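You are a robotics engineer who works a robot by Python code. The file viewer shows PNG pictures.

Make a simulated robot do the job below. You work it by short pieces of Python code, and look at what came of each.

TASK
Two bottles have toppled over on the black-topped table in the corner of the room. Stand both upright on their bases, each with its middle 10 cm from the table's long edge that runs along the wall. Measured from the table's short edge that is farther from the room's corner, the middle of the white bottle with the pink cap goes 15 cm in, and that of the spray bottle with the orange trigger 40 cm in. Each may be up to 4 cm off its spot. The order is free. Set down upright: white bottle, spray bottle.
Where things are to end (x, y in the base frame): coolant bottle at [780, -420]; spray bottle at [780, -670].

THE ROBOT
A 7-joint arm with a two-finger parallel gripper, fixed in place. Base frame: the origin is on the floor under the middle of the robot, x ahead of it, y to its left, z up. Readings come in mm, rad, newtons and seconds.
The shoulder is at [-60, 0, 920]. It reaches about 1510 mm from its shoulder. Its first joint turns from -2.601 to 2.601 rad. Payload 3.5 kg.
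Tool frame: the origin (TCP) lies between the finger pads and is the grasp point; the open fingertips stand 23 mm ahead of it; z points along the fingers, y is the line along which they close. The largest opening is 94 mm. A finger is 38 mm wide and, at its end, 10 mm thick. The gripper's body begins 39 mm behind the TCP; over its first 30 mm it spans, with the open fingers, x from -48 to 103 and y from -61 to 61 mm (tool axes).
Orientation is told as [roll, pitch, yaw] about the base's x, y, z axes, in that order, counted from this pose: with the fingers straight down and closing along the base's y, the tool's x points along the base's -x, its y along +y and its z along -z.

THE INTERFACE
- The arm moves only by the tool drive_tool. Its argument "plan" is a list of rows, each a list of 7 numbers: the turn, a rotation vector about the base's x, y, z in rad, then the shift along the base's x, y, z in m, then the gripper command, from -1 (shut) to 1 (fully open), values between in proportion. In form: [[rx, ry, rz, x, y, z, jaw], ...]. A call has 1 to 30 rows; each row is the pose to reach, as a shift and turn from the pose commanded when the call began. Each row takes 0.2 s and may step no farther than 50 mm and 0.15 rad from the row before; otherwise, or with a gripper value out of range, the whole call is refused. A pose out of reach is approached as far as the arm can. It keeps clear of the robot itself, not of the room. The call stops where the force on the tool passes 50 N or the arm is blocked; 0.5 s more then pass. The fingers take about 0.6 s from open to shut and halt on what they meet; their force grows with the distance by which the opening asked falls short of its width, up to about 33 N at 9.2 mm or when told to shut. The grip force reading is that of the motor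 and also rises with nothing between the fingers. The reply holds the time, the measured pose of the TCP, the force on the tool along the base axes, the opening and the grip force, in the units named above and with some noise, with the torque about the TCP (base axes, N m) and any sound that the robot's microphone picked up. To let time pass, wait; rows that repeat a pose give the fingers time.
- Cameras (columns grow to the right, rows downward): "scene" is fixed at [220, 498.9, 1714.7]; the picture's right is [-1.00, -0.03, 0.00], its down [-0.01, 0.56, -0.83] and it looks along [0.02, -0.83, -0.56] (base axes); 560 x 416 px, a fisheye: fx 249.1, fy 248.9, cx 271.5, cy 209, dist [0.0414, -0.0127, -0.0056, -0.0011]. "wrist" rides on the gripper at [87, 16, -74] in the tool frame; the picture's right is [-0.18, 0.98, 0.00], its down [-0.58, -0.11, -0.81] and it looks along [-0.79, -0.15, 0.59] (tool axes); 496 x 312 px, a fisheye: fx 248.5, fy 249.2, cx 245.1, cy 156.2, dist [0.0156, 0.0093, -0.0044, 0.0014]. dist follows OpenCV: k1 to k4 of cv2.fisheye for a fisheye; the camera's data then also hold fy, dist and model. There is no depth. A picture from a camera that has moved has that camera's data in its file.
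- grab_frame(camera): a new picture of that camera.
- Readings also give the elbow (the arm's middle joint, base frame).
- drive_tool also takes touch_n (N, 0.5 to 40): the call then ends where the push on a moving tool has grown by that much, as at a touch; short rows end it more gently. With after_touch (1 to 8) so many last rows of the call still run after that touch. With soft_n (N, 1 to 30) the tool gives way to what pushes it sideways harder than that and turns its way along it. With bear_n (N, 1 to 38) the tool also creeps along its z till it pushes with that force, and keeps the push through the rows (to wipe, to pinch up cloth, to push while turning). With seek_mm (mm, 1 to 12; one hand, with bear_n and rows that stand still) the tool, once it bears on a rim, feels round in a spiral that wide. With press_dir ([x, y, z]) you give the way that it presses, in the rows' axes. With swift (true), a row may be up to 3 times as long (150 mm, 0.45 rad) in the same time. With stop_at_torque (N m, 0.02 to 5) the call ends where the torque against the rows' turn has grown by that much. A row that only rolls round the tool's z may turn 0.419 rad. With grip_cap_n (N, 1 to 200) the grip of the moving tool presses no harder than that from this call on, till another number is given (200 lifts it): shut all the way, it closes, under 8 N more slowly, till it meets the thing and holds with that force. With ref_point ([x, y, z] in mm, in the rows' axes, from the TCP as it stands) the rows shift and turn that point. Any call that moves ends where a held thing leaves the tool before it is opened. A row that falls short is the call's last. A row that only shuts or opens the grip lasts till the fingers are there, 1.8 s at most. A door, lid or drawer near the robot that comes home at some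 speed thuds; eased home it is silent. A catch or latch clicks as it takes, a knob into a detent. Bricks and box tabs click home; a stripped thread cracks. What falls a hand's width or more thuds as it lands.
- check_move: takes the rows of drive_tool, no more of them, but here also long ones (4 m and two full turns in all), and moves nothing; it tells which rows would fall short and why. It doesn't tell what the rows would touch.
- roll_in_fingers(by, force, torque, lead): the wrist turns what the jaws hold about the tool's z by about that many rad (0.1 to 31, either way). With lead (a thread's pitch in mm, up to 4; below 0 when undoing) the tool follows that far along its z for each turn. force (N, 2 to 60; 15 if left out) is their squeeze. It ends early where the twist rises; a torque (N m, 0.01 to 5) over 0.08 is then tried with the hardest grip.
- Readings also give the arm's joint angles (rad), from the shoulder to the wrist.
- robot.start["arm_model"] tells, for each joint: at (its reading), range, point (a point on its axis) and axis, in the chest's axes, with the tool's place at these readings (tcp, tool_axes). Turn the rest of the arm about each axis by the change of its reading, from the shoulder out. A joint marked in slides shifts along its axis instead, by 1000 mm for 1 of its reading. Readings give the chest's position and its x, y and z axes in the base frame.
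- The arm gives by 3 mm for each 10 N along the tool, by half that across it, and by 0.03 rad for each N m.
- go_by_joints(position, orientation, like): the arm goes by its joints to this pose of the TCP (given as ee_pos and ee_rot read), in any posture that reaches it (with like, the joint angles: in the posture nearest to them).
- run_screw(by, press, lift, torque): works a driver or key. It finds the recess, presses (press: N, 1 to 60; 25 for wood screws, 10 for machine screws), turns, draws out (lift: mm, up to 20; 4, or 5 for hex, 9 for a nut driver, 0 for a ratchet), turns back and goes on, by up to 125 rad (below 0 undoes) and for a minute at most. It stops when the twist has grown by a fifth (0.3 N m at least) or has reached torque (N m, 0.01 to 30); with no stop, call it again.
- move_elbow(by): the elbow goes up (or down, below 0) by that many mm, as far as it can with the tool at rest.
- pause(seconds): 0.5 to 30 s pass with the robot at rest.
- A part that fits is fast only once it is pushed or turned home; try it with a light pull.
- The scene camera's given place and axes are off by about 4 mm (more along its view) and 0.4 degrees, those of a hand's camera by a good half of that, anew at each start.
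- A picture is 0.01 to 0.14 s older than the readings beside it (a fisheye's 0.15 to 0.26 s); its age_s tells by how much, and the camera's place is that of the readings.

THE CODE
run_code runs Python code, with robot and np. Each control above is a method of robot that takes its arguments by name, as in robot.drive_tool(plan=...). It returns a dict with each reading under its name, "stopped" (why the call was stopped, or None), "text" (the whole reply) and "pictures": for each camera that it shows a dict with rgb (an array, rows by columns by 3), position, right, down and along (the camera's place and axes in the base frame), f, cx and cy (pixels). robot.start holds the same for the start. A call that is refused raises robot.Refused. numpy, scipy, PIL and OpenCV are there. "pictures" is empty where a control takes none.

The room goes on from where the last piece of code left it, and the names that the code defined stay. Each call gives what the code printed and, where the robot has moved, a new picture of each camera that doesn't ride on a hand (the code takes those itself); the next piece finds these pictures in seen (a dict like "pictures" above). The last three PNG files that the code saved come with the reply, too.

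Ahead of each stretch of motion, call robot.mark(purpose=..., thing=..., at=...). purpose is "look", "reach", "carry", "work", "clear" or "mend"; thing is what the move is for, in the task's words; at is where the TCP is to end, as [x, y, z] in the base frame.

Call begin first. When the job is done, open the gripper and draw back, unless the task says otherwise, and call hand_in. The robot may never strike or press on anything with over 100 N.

Request:
begin()

```text
The code runs in /workdir/runs/start0.
t: 0.0
ee_pos: [772.8, 91.7, 767.7]
ee_rot: [-0.001, 0.0, 0.0]
wrist_force: [0.1, 0.5, 0.3]
ft_torque: [-0.01, 0.02, -0.02]
finger_gap: 94.0
grip_force: 0.0
joint angles: [-0.11, 1.593, 0.134, 0.164, 0.0, -1.593, 0.11]
elbow: [673.6, 80.9, 935.7]
chest position: [-60.7, -0.1, 919.2]
chest axes: [[1.0, 0.0, 0.0002], [0.0, 1.0, -0.0003], [-0.0002, 0.0003, 1.0]]
at 0 s; pictures: scene
```

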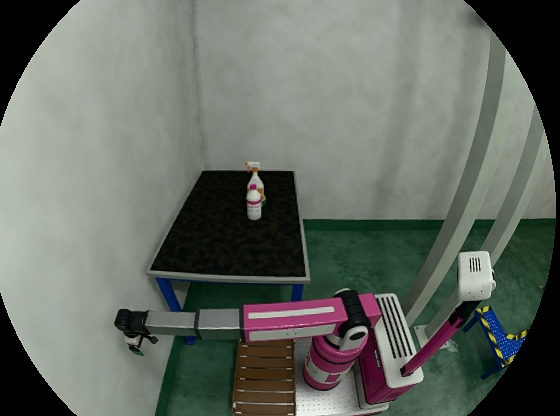

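```python
import cv2, json
from PIL import Image
s=robot.start
print(s.keys())
for k,v in s.items():
    if k not in('pictures',): print(k,v)
for k,p in s['pictures'].items():
    print(k,{a:b for a,b in p.items() if a!='rgb'})
r=robot.grab_frame(camera='scene'); sc=r['pictures']['scene']
w=robot.grab_frame(camera='wrist')['pictures']['wrist']
print({a:b for a,b in w.items() if a!='rgb'})
Image.fromarray(sc['rgb']).crop((130,140,330,300)).resize((1200,960),Image.BICUBIC).save('a.png')
Image.fromarray(w['rgb']).resize((992,624),Image.BICUBIC).save('b.png')
Image.fromarray(sc['rgb']).crop((225,150,285,230)).resize((900,1200),Image.BICUBIC).save('c.png')
```

```text
dict_keys(['stopped', 'text', 't', 'ee_pos', 'ee_rot', 'wrist_force', 'ft_torque', 'finger_gap', 'grip_force', 'joint angles', 'elbow', 'chest position', 'chest axes', 'pictures', 'arm_model'])
stopped None
text t: 0.0
ee_pos: [772.8, 91.7, 767.7]
ee_rot: [-0.001, 0.0, 0.0]
wrist_force: [0.1, 0.5, 0.3]
ft_torque: [-0.01, 0.02, -0.02]
finger_gap: 94.0
grip_force: 0.0
joint angles: [-0.11, 1.593, 0.134, 0.164, 0.0, -1.593, 0.11]
elbow: [673.6, 80.9, 935.7]
chest position: [-60.7, -0.1, 919.2]
chest axes: [[1.0, 0.0, 0.0002], [0.0, 1.0, -0.0003], [-0.0002, 0.0003, 1.0]]
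t 0.0
ee_pos [772.8, 91.7, 767.7]
ee_rot [-0.001, 0.0, 0.0]
wrist_force [0.1, 0.5, 0.3]
ft_torque [-0.01, 0.02, -0.02]
finger_gap 94.0
grip_force 0.0
joint angles [-0.11, 1.593, 0.134, 0.164, 0.0, -1.593, 0.11]
elbow [673.6, 80.9, 935.7]
chest position [-60.7, -0.1, 919.2]
chest axes [[1.0, 0.0, 0.0002], [0.0, 1.0, -0.0003], [-0.0002, 0.0003, 1.0]]
arm_model {'at': [-0.11013, 1.59418, 0.13369, 0.16476, -0.00017, -1.59383, 0.10996], 'range': [[-2.56563, 2.56563], [0.66323, 2.40855], [0.0, 0.40143], [0.0, 0.40143], [-2.86234, 2.86234], [-2.00713, 2.00713], [-3.00197, 3.00197]], 'point': [[0.1, -0.3, -129.1], [0.2, -0.3, 0.9], [550.4, 60.5, 13.8], [733.9, 80.8, 18.1], [733.9, 80.8, 18.1], [833.2, 91.8, 20.4], [833.3, 91.8, -44.6]], 'axis': [[-0.0002, 0.0003, -1.0], [0.1099, -0.9939, -0.0004], [0.9937, 0.1099, 0.0233], [0.9937, 0.1099, 0.0233], [0.9937, 0.1099, 0.0233], [0.1099, -0.9939, -0.0003], [0.0001, 0.0003, -1.0]], 'slides': [False, False, True, True, False, False, False], 'tcp': [833.3, 91.9, -151.6], 'tool_axes': [[-1.0, -0.0002, -0.0001], [-0.0002, 1.0, 0.0003], [0.0001, 0.0003, -1.0]]}
scene {'position': array([ 220. ,  498.9, 1714.7]), 'right': array([-0.9997, -0.0259,  0.    ]), 'down': array([-0.0144,  0.5552, -0.8316]), 'along': array([ 0.0216, -0.8313, -0.5554]), 'f': 249.1, 'cx': 271.5, 'cy': 209.0, 'fy': 248.9, 'dist': array([ 0.0414, -0.0127, -0.0056, -0.0011]), 'model': 'fisheye', 'age_s': 0.204}
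wrist {'position': array([685.3, 108. , 839.9]), 'right': array([ 0.1835,  0.983 , -0.0022]), 'down': array([ 0.5825, -0.107 ,  0.8058]), 'along': array([ 0.7918, -0.1491, -0.5921]), 'f': 248.5, 'cx': 245.1, 'cy': 156.2, 'fy': 249.2, 'dist': array([ 0.0156,  0.0093, -0.0044,  0.0014]), 'model': 'fisheye', 'age_s': 0.173}
{'position': array([685.3, 108. , 839.9]), 'right': array([ 0.1835,  0.983 , -0.0022]), 'down': array([ 0.5825, -0.107 ,  0.8058]), 'along': array([ 0.7918, -0.1491, -0.5921]), 'f': 248.5, 'cx': 245.1, 'cy': 156.2, 'fy': 249.2, 'dist': array([ 0.0156,  0.0093, -0.0044,  0.0014]), 'model': 'fisheye', 'age_s': 0.173}
at 0 s; pictures: a.png, b.png, c.png
```

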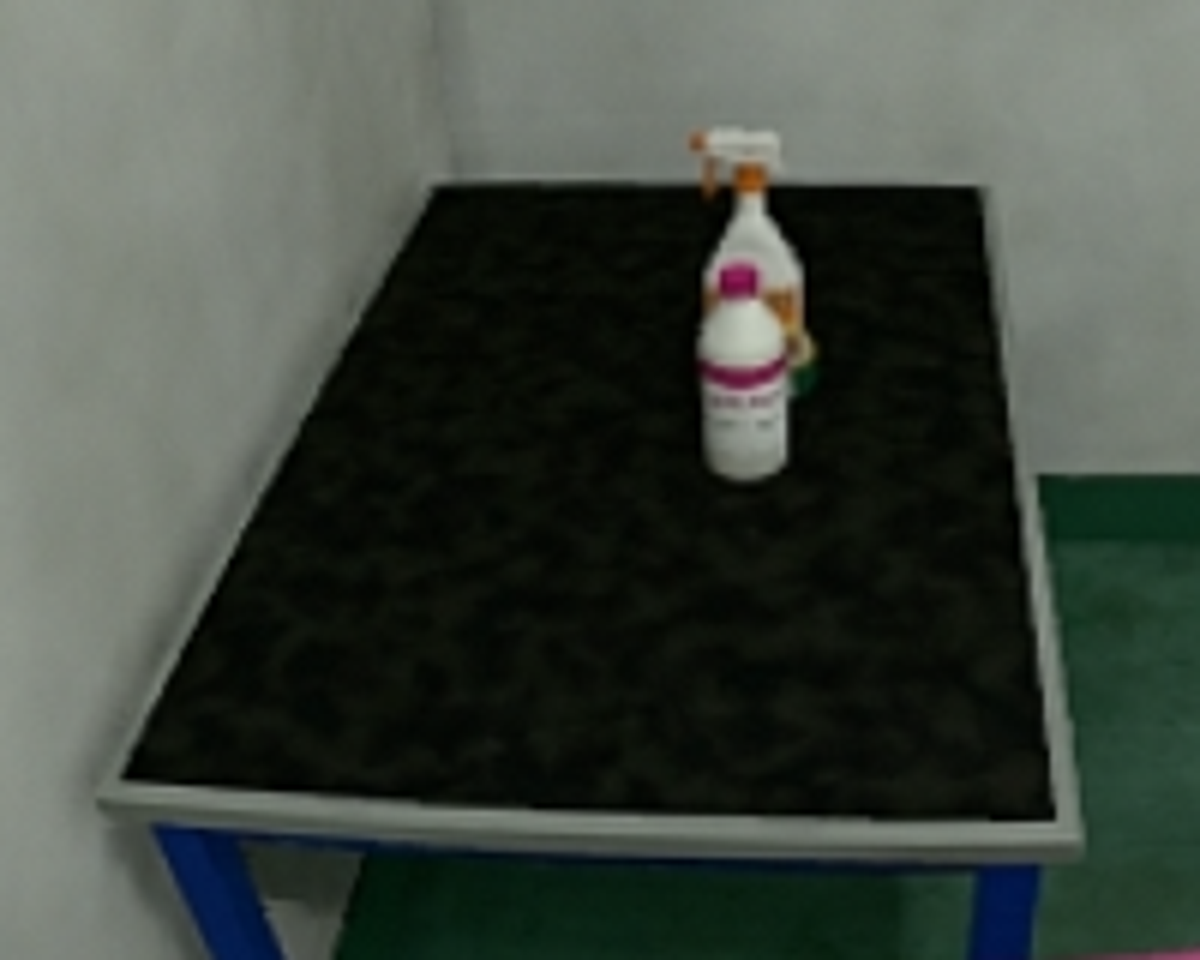

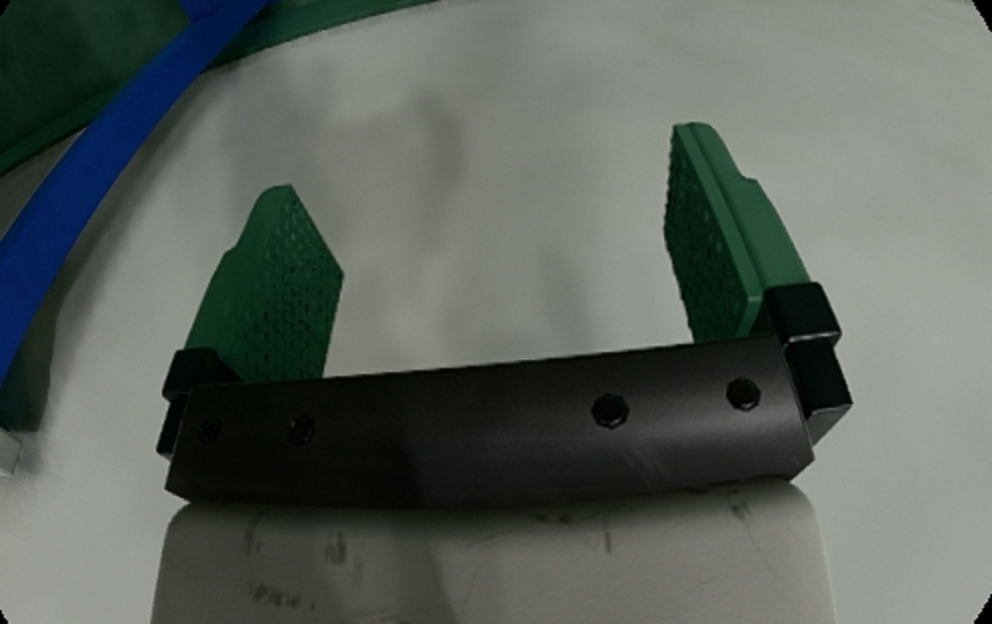

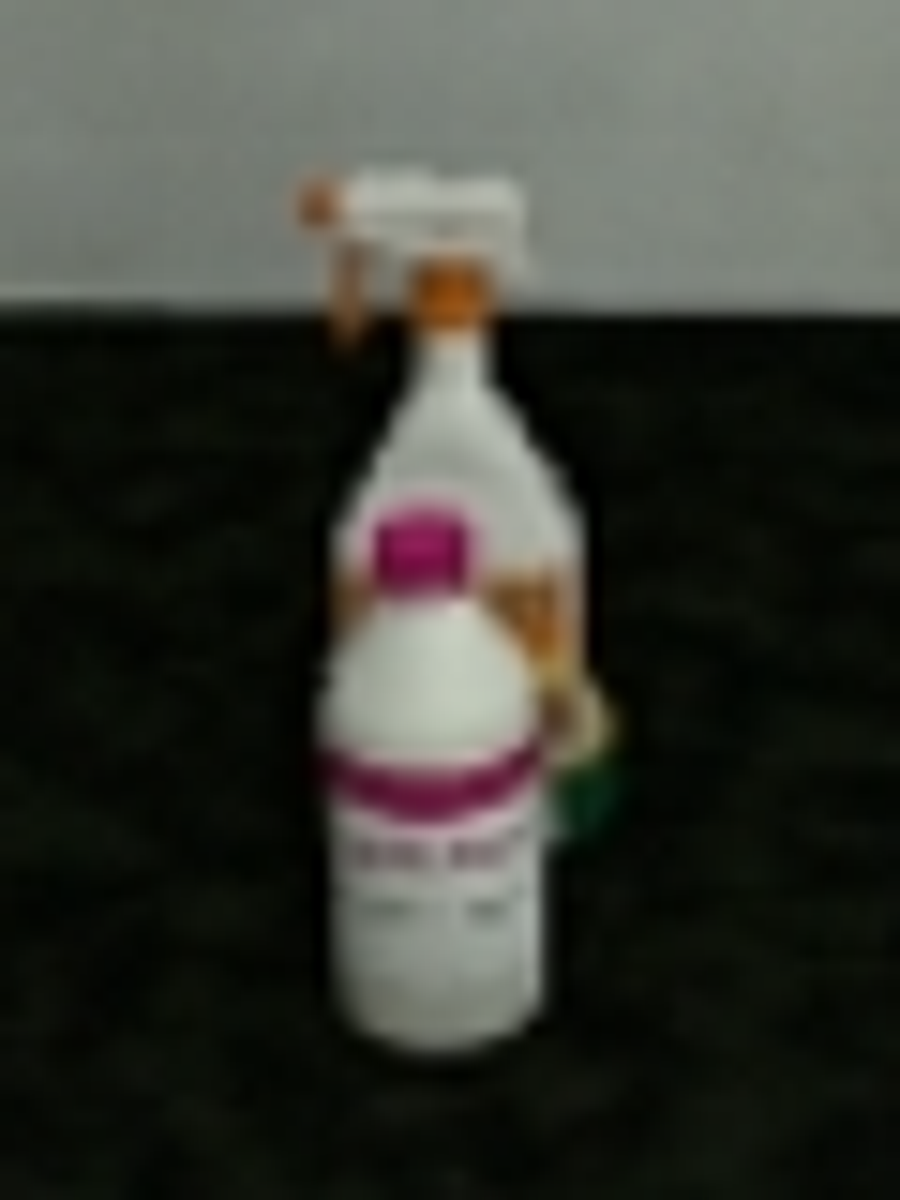

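```python
def ray(p,u,v):
    K=np.array([[p['f'],0,p['cx']],[0,p['fy'],p['cy']],[0,0,1.]])
    x=(u-p['cx'])/p['f']; y=(v-p['cy'])/p['fy']; td=np.hypot(x,y); k=p['dist']; t=td
    for _ in range(20):
        t=t-(t*(1+k[0]*t**2+k[1]*t**4+k[2]*t**6+k[3]*t**8)-td)/(1+3*k[0]*t**2+5*k[1]*t**4+7*k[2]*t**6+9*k[3]*t**8)
    s_=np.sin(t)/max(td,1e-9)
    d=x*s_*np.array(p['right'])+y*s_*np.array(p['down'])+np.cos(t)*np.array(p['along'])
    return d/np.linalg.norm(d)
def proj(p,P):
    P=np.atleast_2d(np.array(P,float))-p['position']
    x=P@p['right'];y=P@p['down'];z=P@p['along'];r=np.hypot(x,y);t=np.arctan2(r,z);k=p['dist']
    td=t*(1+k[0]*t**2+k[1]*t**4+k[2]*t**6+k[3]*t**8)
    return np.stack([p['cx']+p['f']*td*x/np.maximum(r,1e-9),p['cy']+p['fy']*td*y/np.maximum(r,1e-9)],1)
def hit(p,u,v,val,ax=2):
    d=ray(p,u,v);o=np.array(p['position']);return o+d*(val-o[ax])/d[ax]
np.set_printoptions(precision=3,suppress=True)
def A(u,v): return 130+(u+.5)/6-.5,140+(v+.5)/6-.5
def C(u,v): return 225+(u+.5)/15-.5,150+(v+.5)/15-.5
print(hit(sc,*A(97,795),880,0),hit(sc,*A(97,795),-270,1))
for z in (400,450,500,550,600,700):
    print(z,[hit(sc,*A(*c),z).round() for c in [(97,795),(1083,838),(995,180),(425,180)]])
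# average frames
fr=[robot.grab_frame(camera='scene')['pictures']['scene']['rgb'].astype(float) for _ in range(12)]
av=np.mean(fr,0)
Image.fromarray((255*(av/255)**0.6).astype(np.uint8)).crop((225,150,285,230)).resize((900,1200),Image.LANCZOS).save('c.png')
Image.fromarray((255*(av/255)**0.6).astype(np.uint8)).resize((1400,1040),Image.LANCZOS).save('a.png')
```

```text
[ 880.    -259.03   810.811] [ 889.552 -270.     797.729]
400 [array([1180., -604.,  400.]), array([ -15., -612.,  400.]), array([   -7., -2373.,   400.]), array([ 1218., -2367.,   400.])]
450 [array([1143., -562.,  450.]), array([  -6., -570.,  450.]), array([    1., -2264.,   450.]), array([ 1180., -2258.,   450.])]
500 [array([1107., -520.,  500.]), array([   3., -527.,  500.]), array([   10., -2155.,   500.]), array([ 1142., -2149.,   500.])]
550 [array([1070., -478.,  550.]), array([  12., -485.,  550.]), array([   19., -2045.,   550.]), array([ 1104., -2040.,   550.])]
600 [array([1034., -436.,  600.]), array([  21., -443.,  600.]), array([   27., -1936.,   600.]), array([ 1066., -1931.,   600.])]
700 [array([ 961., -352.,  700.]), array([  39., -358.,  700.]), array([   44., -1718.,   700.]), array([  990., -1713.,   700.])]
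at 0 s; pictures: c.png, a.png
```

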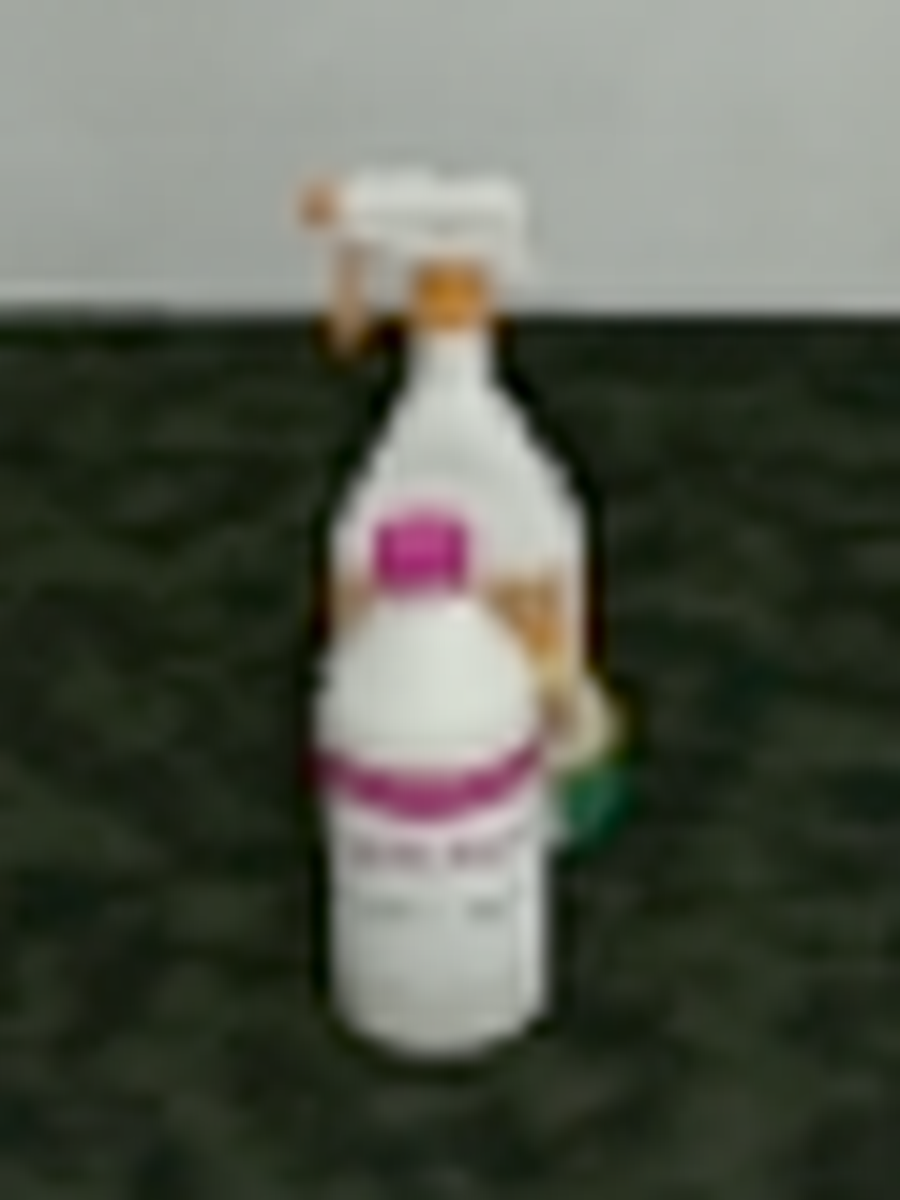

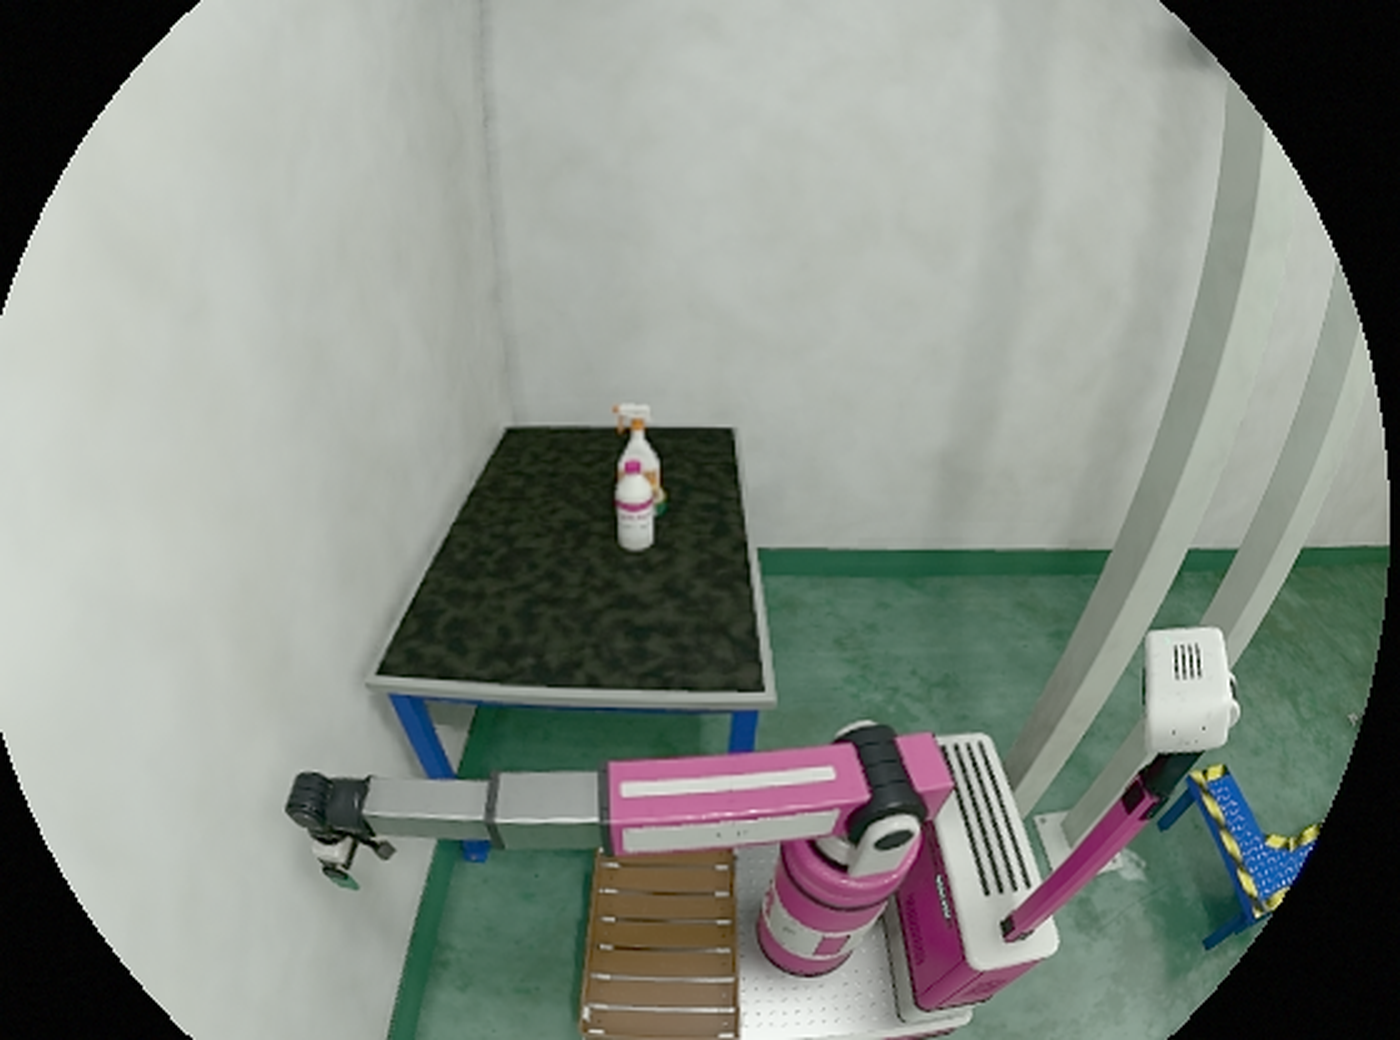

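```python
ZT=805
f=hit(sc,*C(438,1055),ZT);print('white base front',f)
yb=f[1]-40
for n,c in dict(l=(330,990),r=(547,990),shl=(315,720),shr=(542,720),captop=(420,520),capl=(375,550),capr=(468,550),capbot=(420,590)).items(): print(n,hit(sc,*C(*c),yb,1))
g=hit(sc,*C(585,845),ZT);print('green',g)
for n,c in dict(r=(625,800),top=(580,680)).items(): print(n,hit(sc,*C(*c),g[1]-15,1))
for ys in (-880,-920,-960):
  print(ys)
  for n,c in dict(l=(333,560),r=(585,560),top=(450,180),noz=(298,205),back=(522,205),coll=(412,295),colr=(492,295),colb=(450,330),colt=(450,258),neckb=(450,385),trig=(345,355)).items(): print('  ',n,hit(sc,*C(*c),ys,1))
def B(u,v): return (u+.5)/2.5-.5,(v+.5)/2.5-.5
for c in [(415,1030),(440,900),(490,730)]: print('wall floor',hit(sc,*B(*c),0))
for c in [(800,575),(1000,577)]: print('wall2 floor',hit(sc,*B(*c),0))
print(proj(sc,[[772.8,91.7,767.7],[772.5,91.7,939.6]])*2.5)
Image.fromarray((255*(av/255)**0.6).astype(np.uint8)).crop((100,295,200,375)).resize((1200,960),Image.LANCZOS).save('a.png')
Image.fromarray((255*(w['rgb']/255)**0.6).astype(np.uint8)).resize((1488,936),Image.LANCZOS).save('b.png')
```

```text
white base front [ 362.067 -738.811  805.   ]
l [ 411.063 -778.811  808.619]
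r [ 319.305 -778.811  810.421]
shl [ 409.763 -778.811  941.516]
shr [ 318.23  -778.811  942.734]
captop [ 363.685 -778.811 1032.944]
capl [ 381.875 -778.811 1019.503]
capr [ 345.391 -778.811 1019.848]
capbot [ 364.902 -778.811 1001.77 ]
green [ 309.754 -899.158  805.   ]
r [ 292.343 -914.158  819.607]
top [ 311.424 -914.158  881.753]
-880
   l [ 412.786 -880.     959.482]
   r [ 306.09  -880.     960.577]
   top [ 357.346 -880.    1133.392]
   noz [ 419.026 -880.    1122.448]
   back [ 328.786 -880.    1122.621]
   coll [ 374.441 -880.    1082.654]
   colr [ 341.879 -880.    1082.815]
   colb [ 359.471 -880.    1067.008]
   colt [ 358.429 -880.    1099.182]
   neckb [ 360.296 -880.    1042.021]
   trig [ 403.061 -880.    1055.491]
-920
   l [ 418.378 -920.     937.574]
   r [ 308.587 -920.     938.701]
   top [ 361.331 -920.    1116.529]
   noz [ 424.8   -920.    1105.268]
   back [ 331.942 -920.    1105.446]
   coll [ 378.921 -920.    1064.32 ]
   colr [ 345.415 -920.    1064.485]
   colb [ 363.517 -920.    1048.219]
   colt [ 362.445 -920.    1081.327]
   neckb [ 364.366 -920.    1022.507]
   trig [ 408.372 -920.    1036.368]
-960
   l [ 423.97  -960.     915.666]
   r [ 311.084 -960.     916.825]
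   top [ 365.315 -960.    1099.666]
   noz [ 430.573 -960.    1088.088]
   back [ 335.098 -960.    1088.271]
   coll [ 383.401 -960.    1045.985]
   colr [ 348.95  -960.    1046.155]
   colb [ 367.563 -960.    1029.43 ]
   colt [ 366.461 -960.    1063.471]
   neckb [ 368.436 -960.    1002.994]
   trig [ 413.682 -960.    1017.245]
wall floor [898.723 270.775   0.   ]
wall floor [ 915.499 -126.015    0.   ]
wall floor [ 906.819 -765.945    0.   ]
wall2 floor [ -261.397 -1665.738    -0.   ]
wall2 floor [-1241.09  -1648.783     0.   ]
[[357.854 849.882]
 [317.175 796.263]]
at 0 s; pictures: a.png, b.png
```

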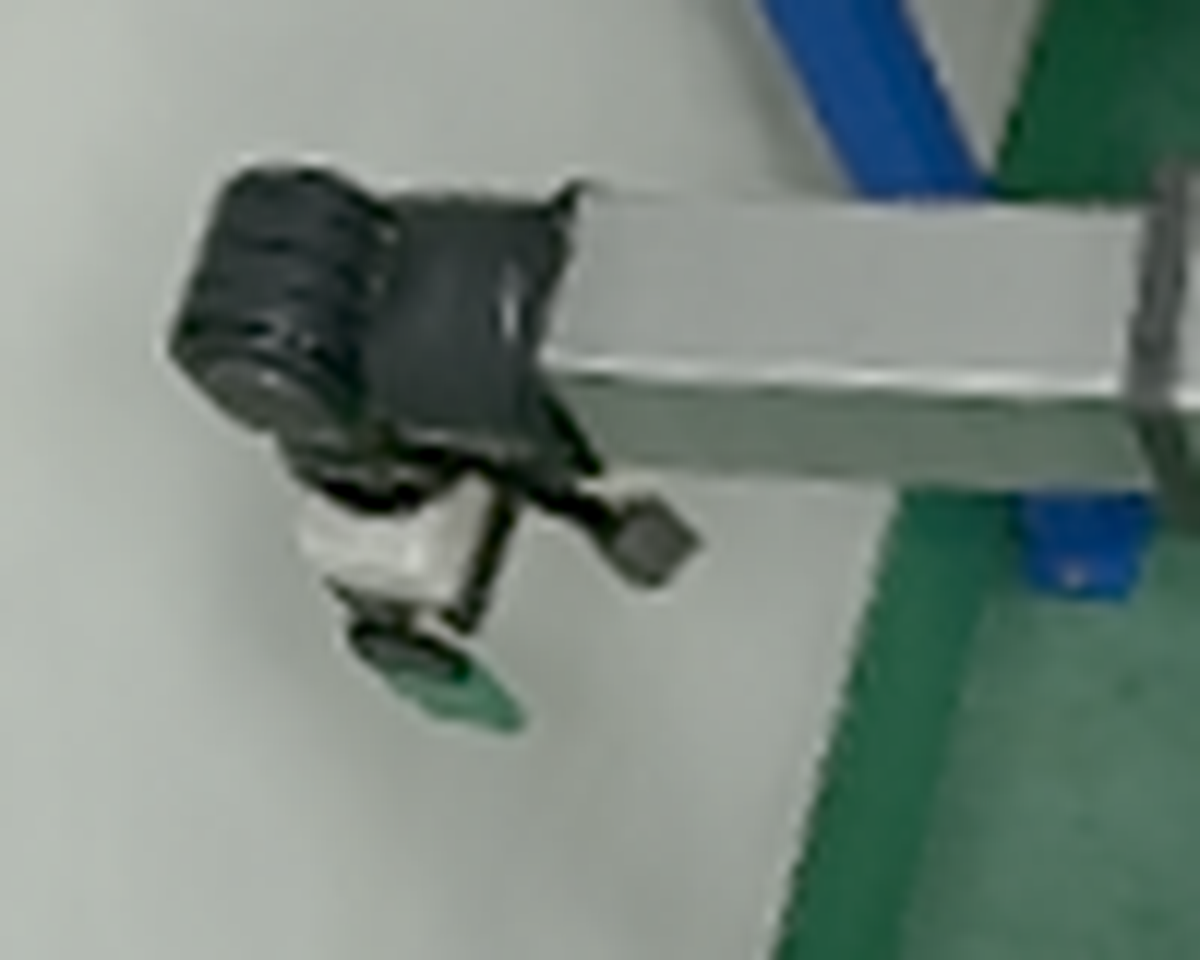

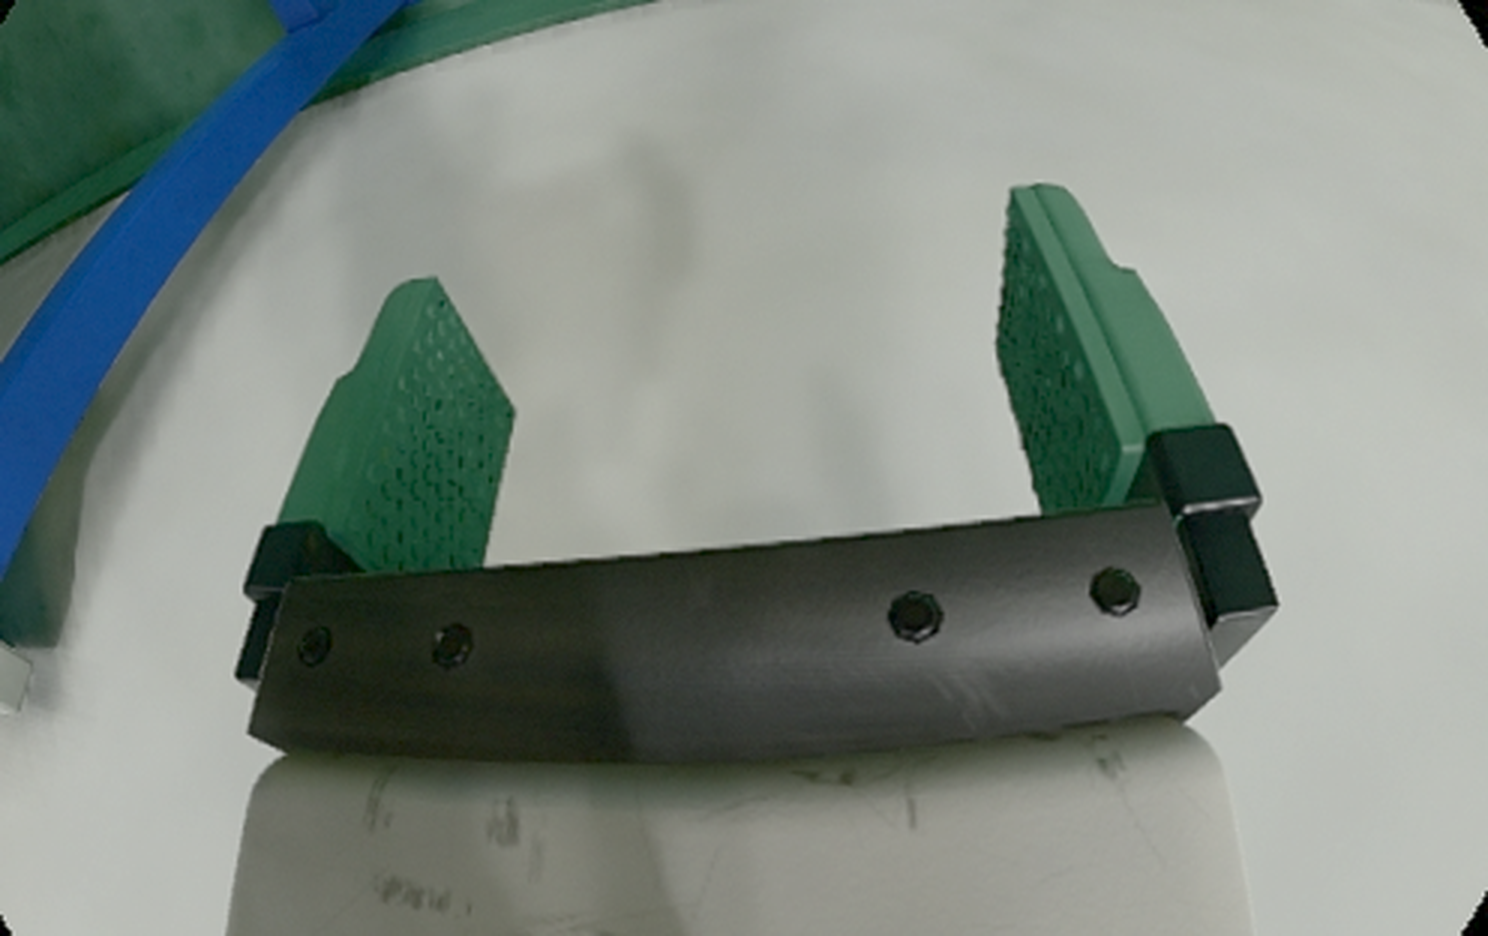

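```python
from scipy.spatial.transform import Rotation as Rot
from scipy.interpolate import BPoly
R0=np.diag([-1.,1,-1])
def ori(yaw,tilt=0): return Rot.from_euler('z',yaw,degrees=True)*Rot.from_euler('y',-tilt,degrees=True)
cmd={'p':np.array(s['ee_pos'],float),'R':Rot.identity(),'j':1.0}
def rows(pts,R=None,jaw=None,n=None,vmax=42,rspan=(0,1),jspan=(0,1)):
    # Bezier through control points, eased in and out
    P=np.array([cmd['p']]+[np.array(q,float) for q in pts]); R=cmd['R'] if R is None else R; jaw=cmd['j'] if jaw is None else jaw
    c=BPoly(P[:,None,:],[0,1])(np.linspace(0,1,400)); L=np.r_[0,np.cumsum(np.linalg.norm(np.diff(c,axis=0),axis=1))]
    rv=(R*cmd['R'].inv()).as_rotvec()
    if n is None: n=int(min(30,max(4,np.ceil(1.5*L[-1]/vmax),np.ceil(1.5*np.linalg.norm(rv)/0.14/(rspan[1]-rspan[0])))))
    out=[]
    for i in range(1,n+1):
        t=i/n;e=3*t*t-2*t**3
        p=np.array([np.interp(e*L[-1],L,c[:,k]) for k in range(3)])
        er=np.clip((e-rspan[0])/(rspan[1]-rspan[0]),0,1); ej=np.clip((e-jspan[0])/(jspan[1]-jspan[0]),0,1)
        out.append([*map(float,rv*er),*map(float,(p-cmd['p'])/1000),float(cmd['j']+(jaw-cmd['j'])*ej)])
    return out
def run(pl,**kw):
    r=robot.drive_tool(plan=pl,**kw)
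    if r['stopped']:
        cmd['p']=np.array(r['ee_pos'],float);cmd['R']=Rot.from_euler('xyz',r['ee_rot'])
    else:
        cmd['p']=cmd['p']+1000*np.array(pl[-1][3:6]);cmd['R']=Rot.from_rotvec(pl[-1][:3])*cmd['R']
    cmd['j']=pl[-1][6]
    print(r['text']);return r
def wshot(name,n=6,sc_=3,g=0.7):
    ps=[robot.grab_frame(camera='wrist')['pictures']['wrist'] for _ in range(n+2)][2:]
    p=dict(ps[-1]);p['rgb']=np.mean([q['rgb'].astype(float) for q in ps],0)
    for k in('position','right','down','along'): p[k]=np.mean([q[k] for q in ps],0)
    im=Image.fromarray((255*(p['rgb']/255)**g).astype(np.uint8));im.resize((496*sc_,312*sc_),Image.LANCZOS).save(name);return p
pl=rows([[740,-60,1050],[530,-470,1130]],ori(-100,22))
print(len(pl),robot.check_move(plan=pl)['text'])
robot.mark(purpose='reach',thing='white bottle with the pink cap',at=[365,-780,1025])
r=run(pl)
w1=wshot('w1.png')
```

```text
27 every row is in reach
t: 6.7
ee_pos: [530.4, -470.6, 1130.0]
ee_rot: [-0.004, -0.383, -1.742]
wrist_force: [0.3, 0.1, 0.7]
ft_torque: [0.01, -0.02, 0.03]
finger_gap: 94.0
grip_force: 0.1
joint angles: [0.592, 2.042, 0.126, 0.15, -0.368, -1.862, 1.012]
elbow: [467.6, -355.1, 1245.6]
joints allow a turn about the tool's z of: [1.92, -1.047]
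chest position: [-61.2, -1.3, 918.8]
chest axes: [[1.0, 0.0, 0.0003], [0.0, 1.0, 0.0005], [-0.0003, -0.0005, 1.0]]
at 7 s; pictures: scene, w1.png
```

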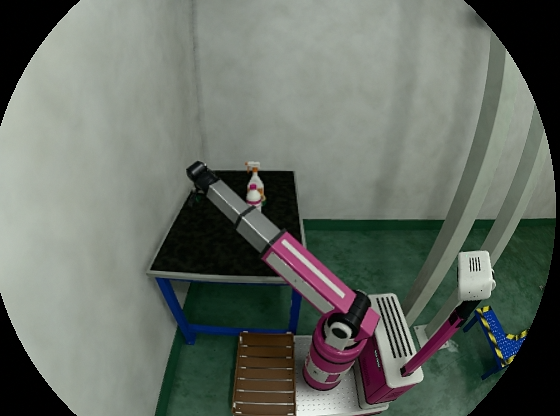

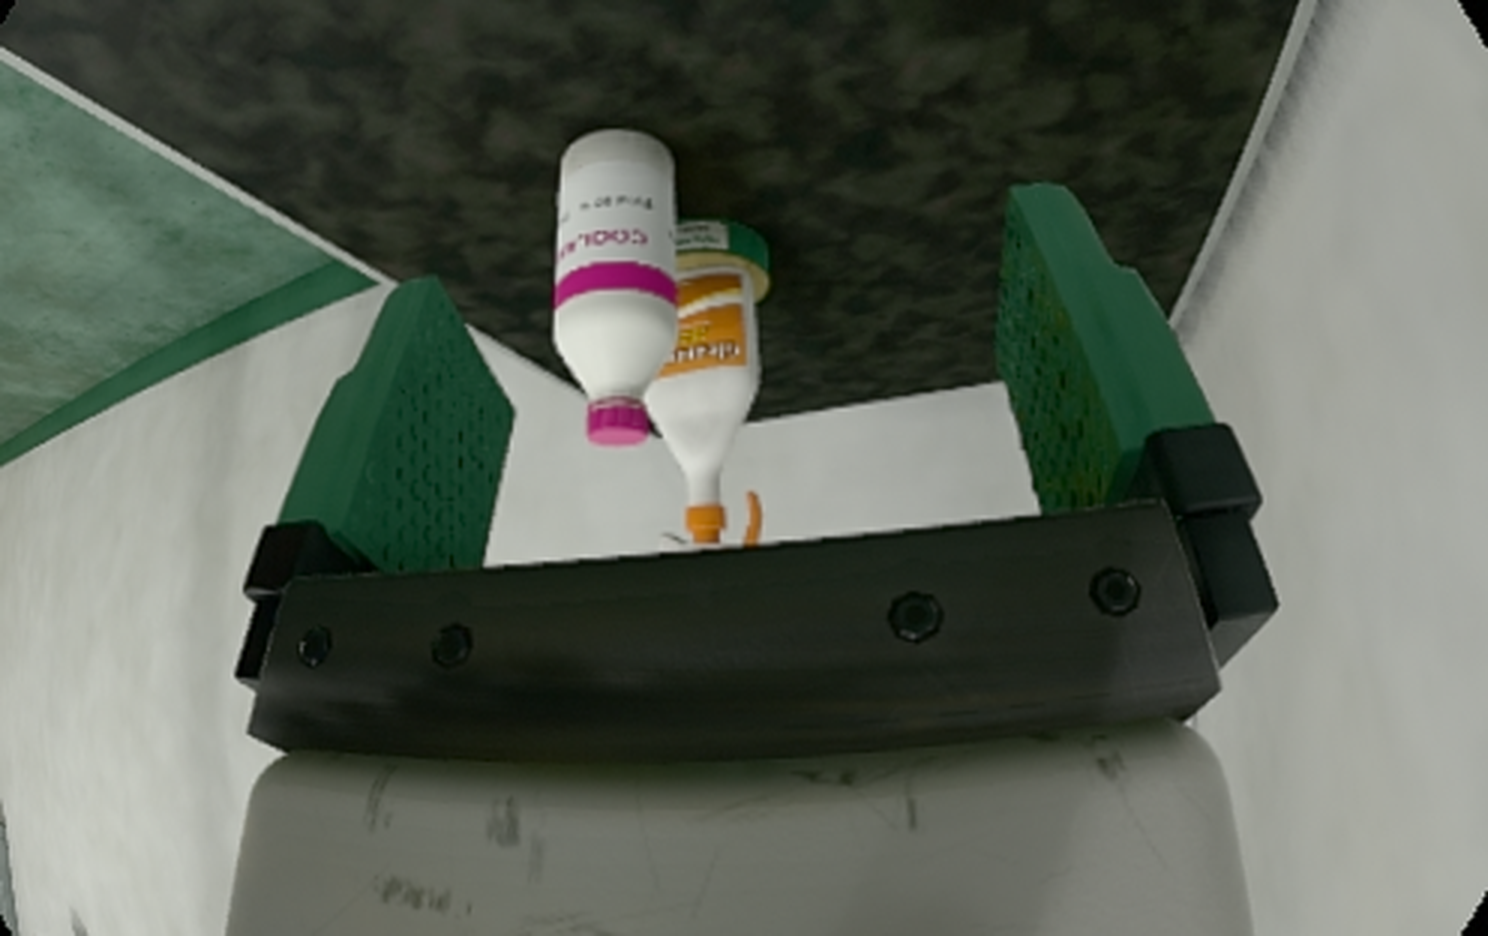

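```python
def tri(*obs):
    M=np.zeros((3,3));b=np.zeros(3)
    for p,uv in obs:
        d=ray(p,*uv);Q=np.eye(3)-np.outer(d,d);M+=Q;b+=Q@p['position']
    X=np.linalg.solve(M,b)
    return X,[ (proj(p,X)[0]-uv).round(1) for p,uv in obs]
def W(u,v): return (u+.5)/3-.5,(v+.5)/3-.5
print('cap top',tri((sc,C(420,527)),(w1,W(618,436))))
print('collar bottom',tri((sc,C(450,325)),(w1,W(705,508))))
print('trigger tip',tri((sc,C(345,355)),(w1,W(750,492))))
for z in (795,805,815):
    print(z,'base front',hit(w1,*W(617,128),z),'edge',[hit(w1,*W(*c),z).round() for c in [(1313,5),(1180,320),(5,62),(375,283)]], 'mat far',[hit(w1,*W(*c),z).round() for c in [(760,420),(1000,381)]],hit(sc,*A(600,185),z).round(),'tin',hit(w1,*W(700,219),z))
def crop(p,box,name,k=8,g=0.7,pts=None):
    im=Image.fromarray((255*(p['rgb']/255)**g).astype(np.uint8)).crop(box);im=np.array(im.resize((im.width*k,im.height*k),Image.LANCZOS))
    if pts is not None:
        for u,v in proj(p,pts): cv2.circle(im,(int((u-box[0]+.5)*k),int((v-box[1]+.5)*k)),1,(0,255,255),-1)
    Image.fromarray(im).save(name)
crop(w1,(170,35,270,190),'a.png')
print(w1['position'])
```

```text
cap top (array([ 359.81 , -756.466, 1033.15 ]), [array([0.3, 1.3]), array([1.9, 3.8])])
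collar bottom (array([ 358.769, -901.356, 1051.888]), [array([0.5, 1.1]), array([1.8, 2.6])])
trigger tip (array([ 401.333, -885.1  , 1046.981]), [array([0.4, 0.9]), array([1.6, 2.2])])
795 base front [ 363.549 -741.494  795.   ] edge [array([ 877., -749.,  795.]), array([  878., -1313.,   795.]), array([  50., -408.,  795.]), array([  47., -818.,  795.])] mat far [array([  245., -1442.,   795.]), array([  623., -1447.,   795.])] [  642. -1482.   795.] tin [ 371.774 -881.859  795.   ]
805 base front [ 368.964 -731.348  805.   ] edge [array([ 869., -739.,  805.]), array([  870., -1288.,   805.]), array([  64., -407.,  805.]), array([  61., -806.,  805.])] mat far [array([  254., -1413.,   805.]), array([  622., -1417.,   805.])] [  637. -1460.   805.] tin [ 376.968 -867.927  805.   ]
815 base front [ 374.38  -721.203  815.   ] edge [array([ 860., -729.,  815.]), array([  861., -1262.,   815.]), array([  78., -406.,  815.]), array([  75., -794.,  815.])] mat far [array([  262., -1384.,   815.]), array([  620., -1388.,   815.])] [  633. -1439.   815.] tin [ 382.161 -853.995  815.   ]
[ 564.3 -365.4 1165.7]
at 7 s; pictures: a.png
```

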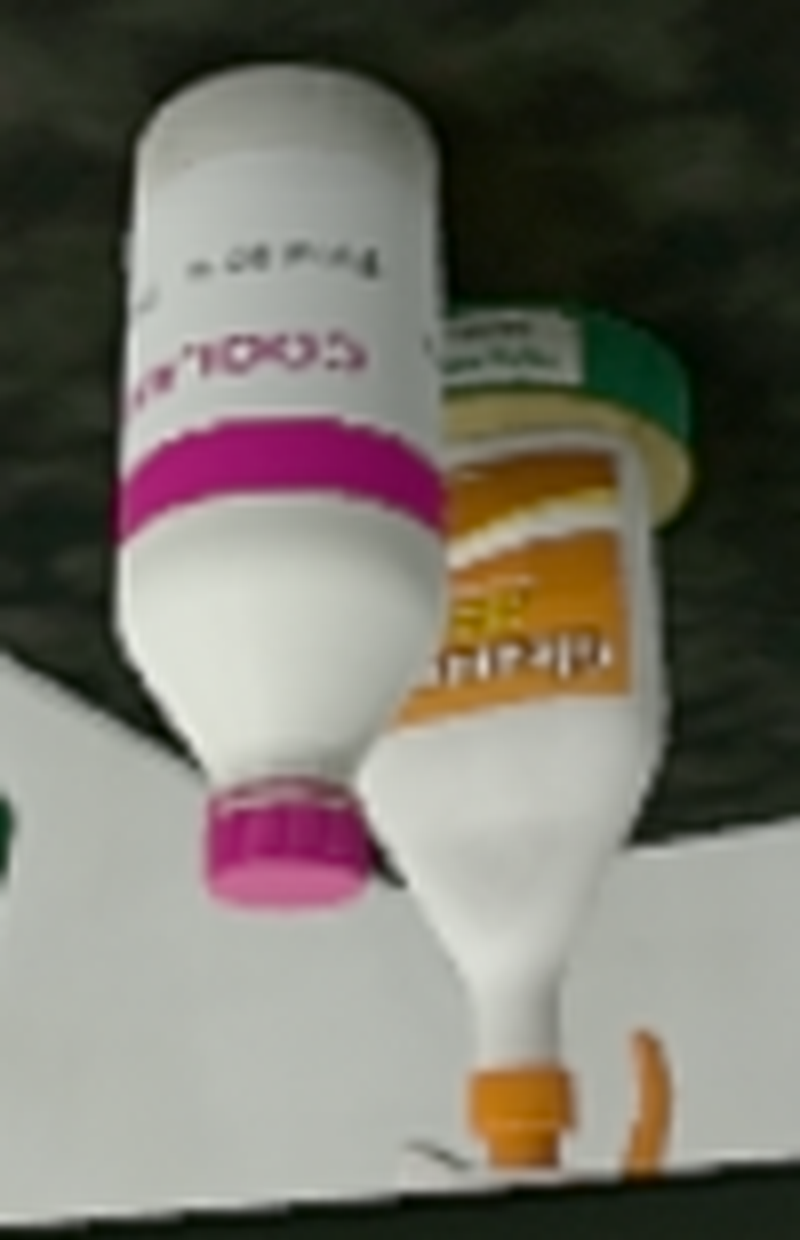

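```python
robot.mark(purpose='reach',thing='white bottle with the pink cap',at=[352,-770,1022])
r=run(rows([[392,-685,1130]],ori(-100,21)))
w2=wshot('w2.png')
```

```text
t: 9.1
ee_pos: [391.6, -684.3, 1128.8]
ee_rot: [0.0, -0.37, -1.74]
wrist_force: [0.6, 0.1, -0.5]
ft_torque: [0.01, 0.0, 0.03]
finger_gap: 94.0
grip_force: 0.0
joint angles: [0.93, 2.016, 0.148, 0.173, -0.271, -1.751, 0.726]
elbow: [351.0, -550.6, 1249.8]
joints allow a turn about the tool's z of: [2.269, -3.665]
chest position: [-61.3, -1.6, 918.8]
chest axes: [[1.0, 0.0, 0.0004], [0.0, 1.0, 0.0009], [-0.0004, -0.0009, 1.0]]
at 9 s; pictures: scene, w2.png
```

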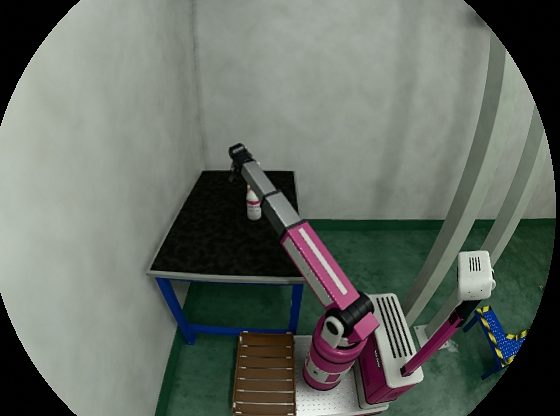

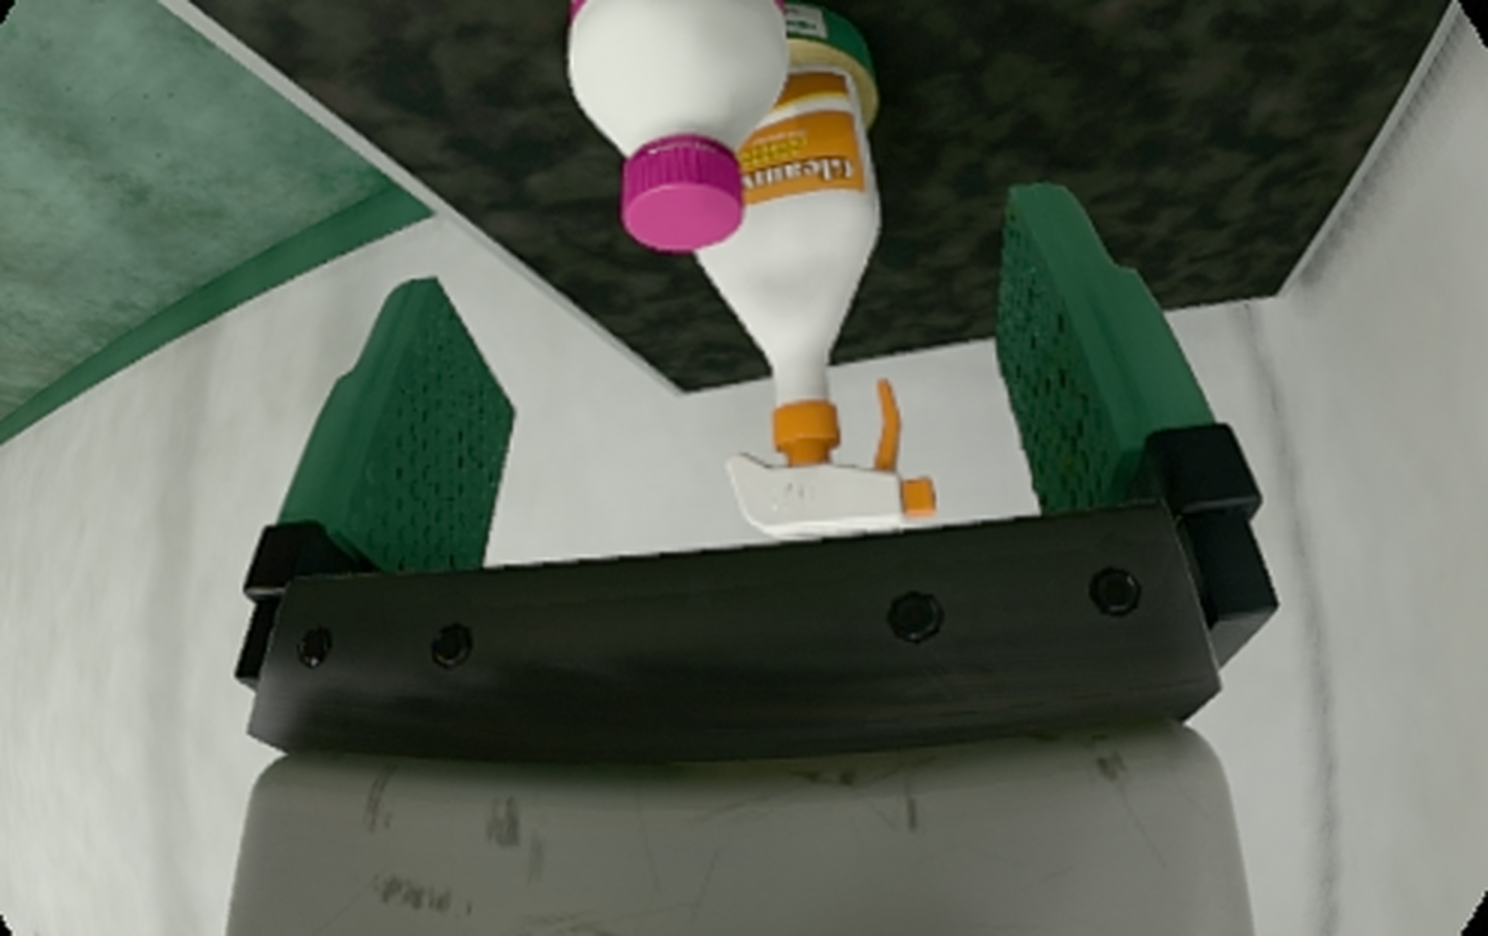

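```python
def Z(u,v): return 170+(u+.5)/8-.5,35+(v+.5)/8-.5
cap,e=tri((w1,Z(290,882)),(w2,W(683,216)));print('cap',cap,e)
col,e=tri((w1,Z(523,1105)),(w2,W(806,430)));print('collar mid',col,e)
print('trig',tri((w1,Z(642,1030)),(w2,W(883,378))))
def width(p,a,b,X): return 2*np.linalg.norm(X-p['position'])*np.sin(np.arccos(ray(p,*a)@ray(p,*b))/2)
print('cap d',width(w1,Z(207,880),Z(372,880),cap),width(w2,W(621,216),W(744,216),cap))
print('col d',width(w1,Z(471,1105),Z(575,1105),col),width(w2,W(773,430),W(839,430),col))
print('label corner',tri((w1,Z(630,692)),(w2,W(865,191))),tri((w1,Z(616,452)),(w2,W(846,76))))
print('tin label',tri((w1,Z(583,383)),(w2,W(826,38))),tri((w1,Z(580,320)),(w2,W(821,9))))
for z in (790,800,810): print(z,[hit(w2,*W(*c),z).round() for c in [(1460,5),(1285,295),(165,5),(435,215),(683,393),(1275,295)]])
print('cap bottom front',hit(w2,*W(681,148),cap[1]+17,1),hit(w2,*W(681,135),cap[1]+17,1))
for n,c in dict(headbot=(810,465),headtop=(810,528),tail=(727,462),noz=(935,497),basefront=(820,65)).items(): print(n,hit(w2,*W(*c),col[1]+(28 if n=='basefront' else 12),1))
crop(w2,(200,0,330,190),'a.png',6)
```

```text
cap [ 345.38  -778.26  1017.135] [array([0.3, 0. ]), array([-0.4, -0.1])]
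collar mid [ 345.508 -927.749 1049.624] [array([0.4, 0.4]), array([-0.6, -0.6])]
trig (array([ 388.762, -917.372, 1033.739]), [array([0.3, 0.3]), array([-0.5, -0.5])])
cap d 40.61849694657556 41.91900175550124
col d 32.11177148942763 33.093855189218
label corner (array([ 394.824, -912.715,  927.822]), [array([0.4, 0.3]), array([-0.7, -0.4])]) (array([ 397.073, -910.077,  843.808]), [array([0.4, 0.2]), array([-0.5, -0.3])])
tin label (array([ 391.977, -894.765,  824.095]), [array([0.2, 0.1]), array([-0.2, -0.1])]) (array([ 393.426, -890.586,  802.139]), [array([-0., -0.]), array([0., 0.])])
790 [array([ 883., -963.,  790.]), array([  883., -1475.,   790.]), array([  45., -681.,  790.]), array([  40., -971.,  790.]), array([   57., -1462.,   790.]), array([  866., -1470.,   790.])]
800 [array([ 871., -953.,  800.]), array([  870., -1451.,   800.]), array([  55., -679.,  800.]), array([  50., -961.,  800.]), array([   67., -1439.,   800.]), array([  854., -1447.,   800.])]
810 [array([ 859., -943.,  810.]), array([  858., -1427.,   810.]), array([  65., -676.,  810.]), array([  60., -950.,  810.]), array([   77., -1415.,   810.]), array([  842., -1423.,   810.])]
cap bottom front [ 352.967 -761.26  1002.409] [ 353.132 -761.26   996.664]
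headbot [ 349.474 -915.749 1072.394]
headtop [ 346.734 -915.749 1102.547]
tail [ 307.751 -915.749 1064.342]
noz [ 406.323 -915.749 1096.285]
basefront [ 385.276 -899.749  840.861]
at 9 s; pictures: a.png
```

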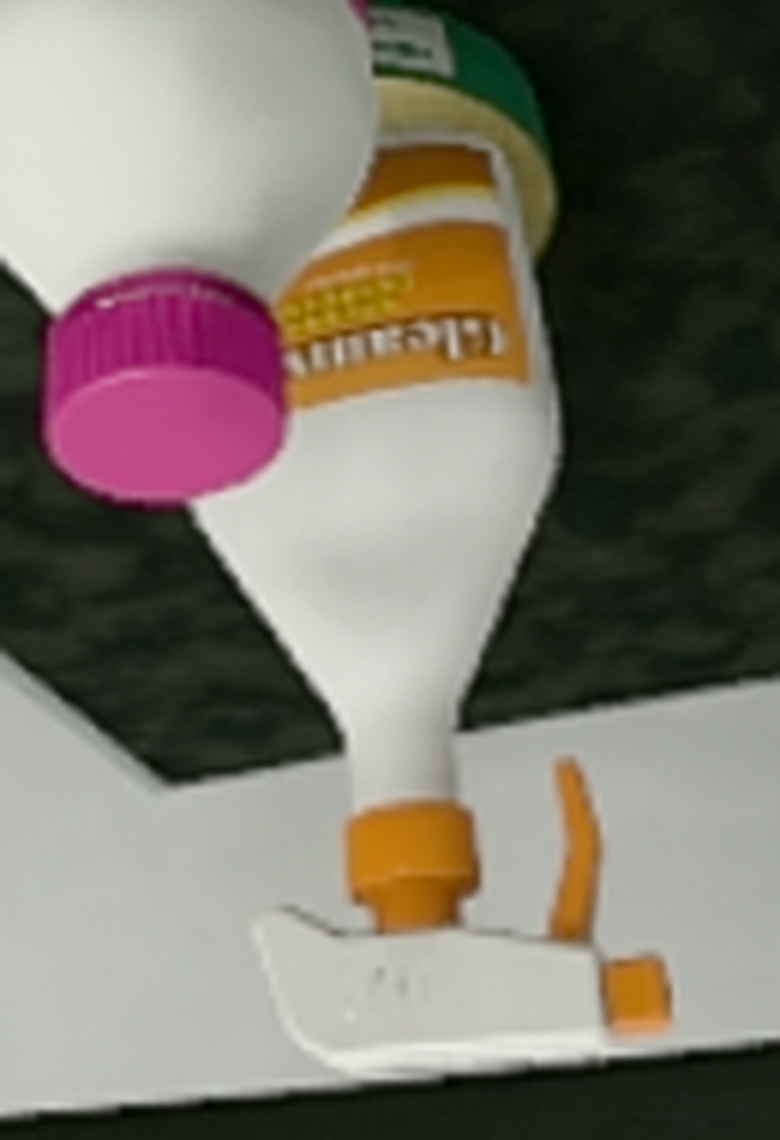

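```python
robot.mark(purpose='reach',thing='white bottle with the pink cap',at=[345,-778,1017])
r=run(rows([[350,-768,1110],[345.5,-777,1052]],ori(-100,0),jaw=0.6,n=8))
w3=wshot('w3.png')
th=np.linspace(0,2*np.pi,40)
def circ(c,r_): return np.array(c)+r_*np.c_[np.cos(th),np.sin(th),0*th]
crop(w3,(150,0,370,180),'a.png',5,pts=circ(cap,20.5))
```

```text
t: 11.6
ee_pos: [345.8, -777.8, 1051.1]
ee_rot: [-0.001, 0.001, -1.744]
wrist_force: [-0.5, -0.4, -0.1]
ft_torque: [0.01, -0.02, -0.03]
finger_gap: 75.3
grip_force: 0.1
joint angles: [1.089, 1.904, 0.182, 0.206, -0.002, -1.904, 0.654]
elbow: [303.3, -694.1, 1190.1]
joints allow a turn about the tool's z of: [2.269, -0.524]
chest position: [-61.3, -1.8, 918.8]
chest axes: [[1.0, 0.0, 0.0005], [0.0, 1.0, 0.0011], [-0.0005, -0.0011, 1.0]]
at 12 s; pictures: scene, w3.png, a.png
```

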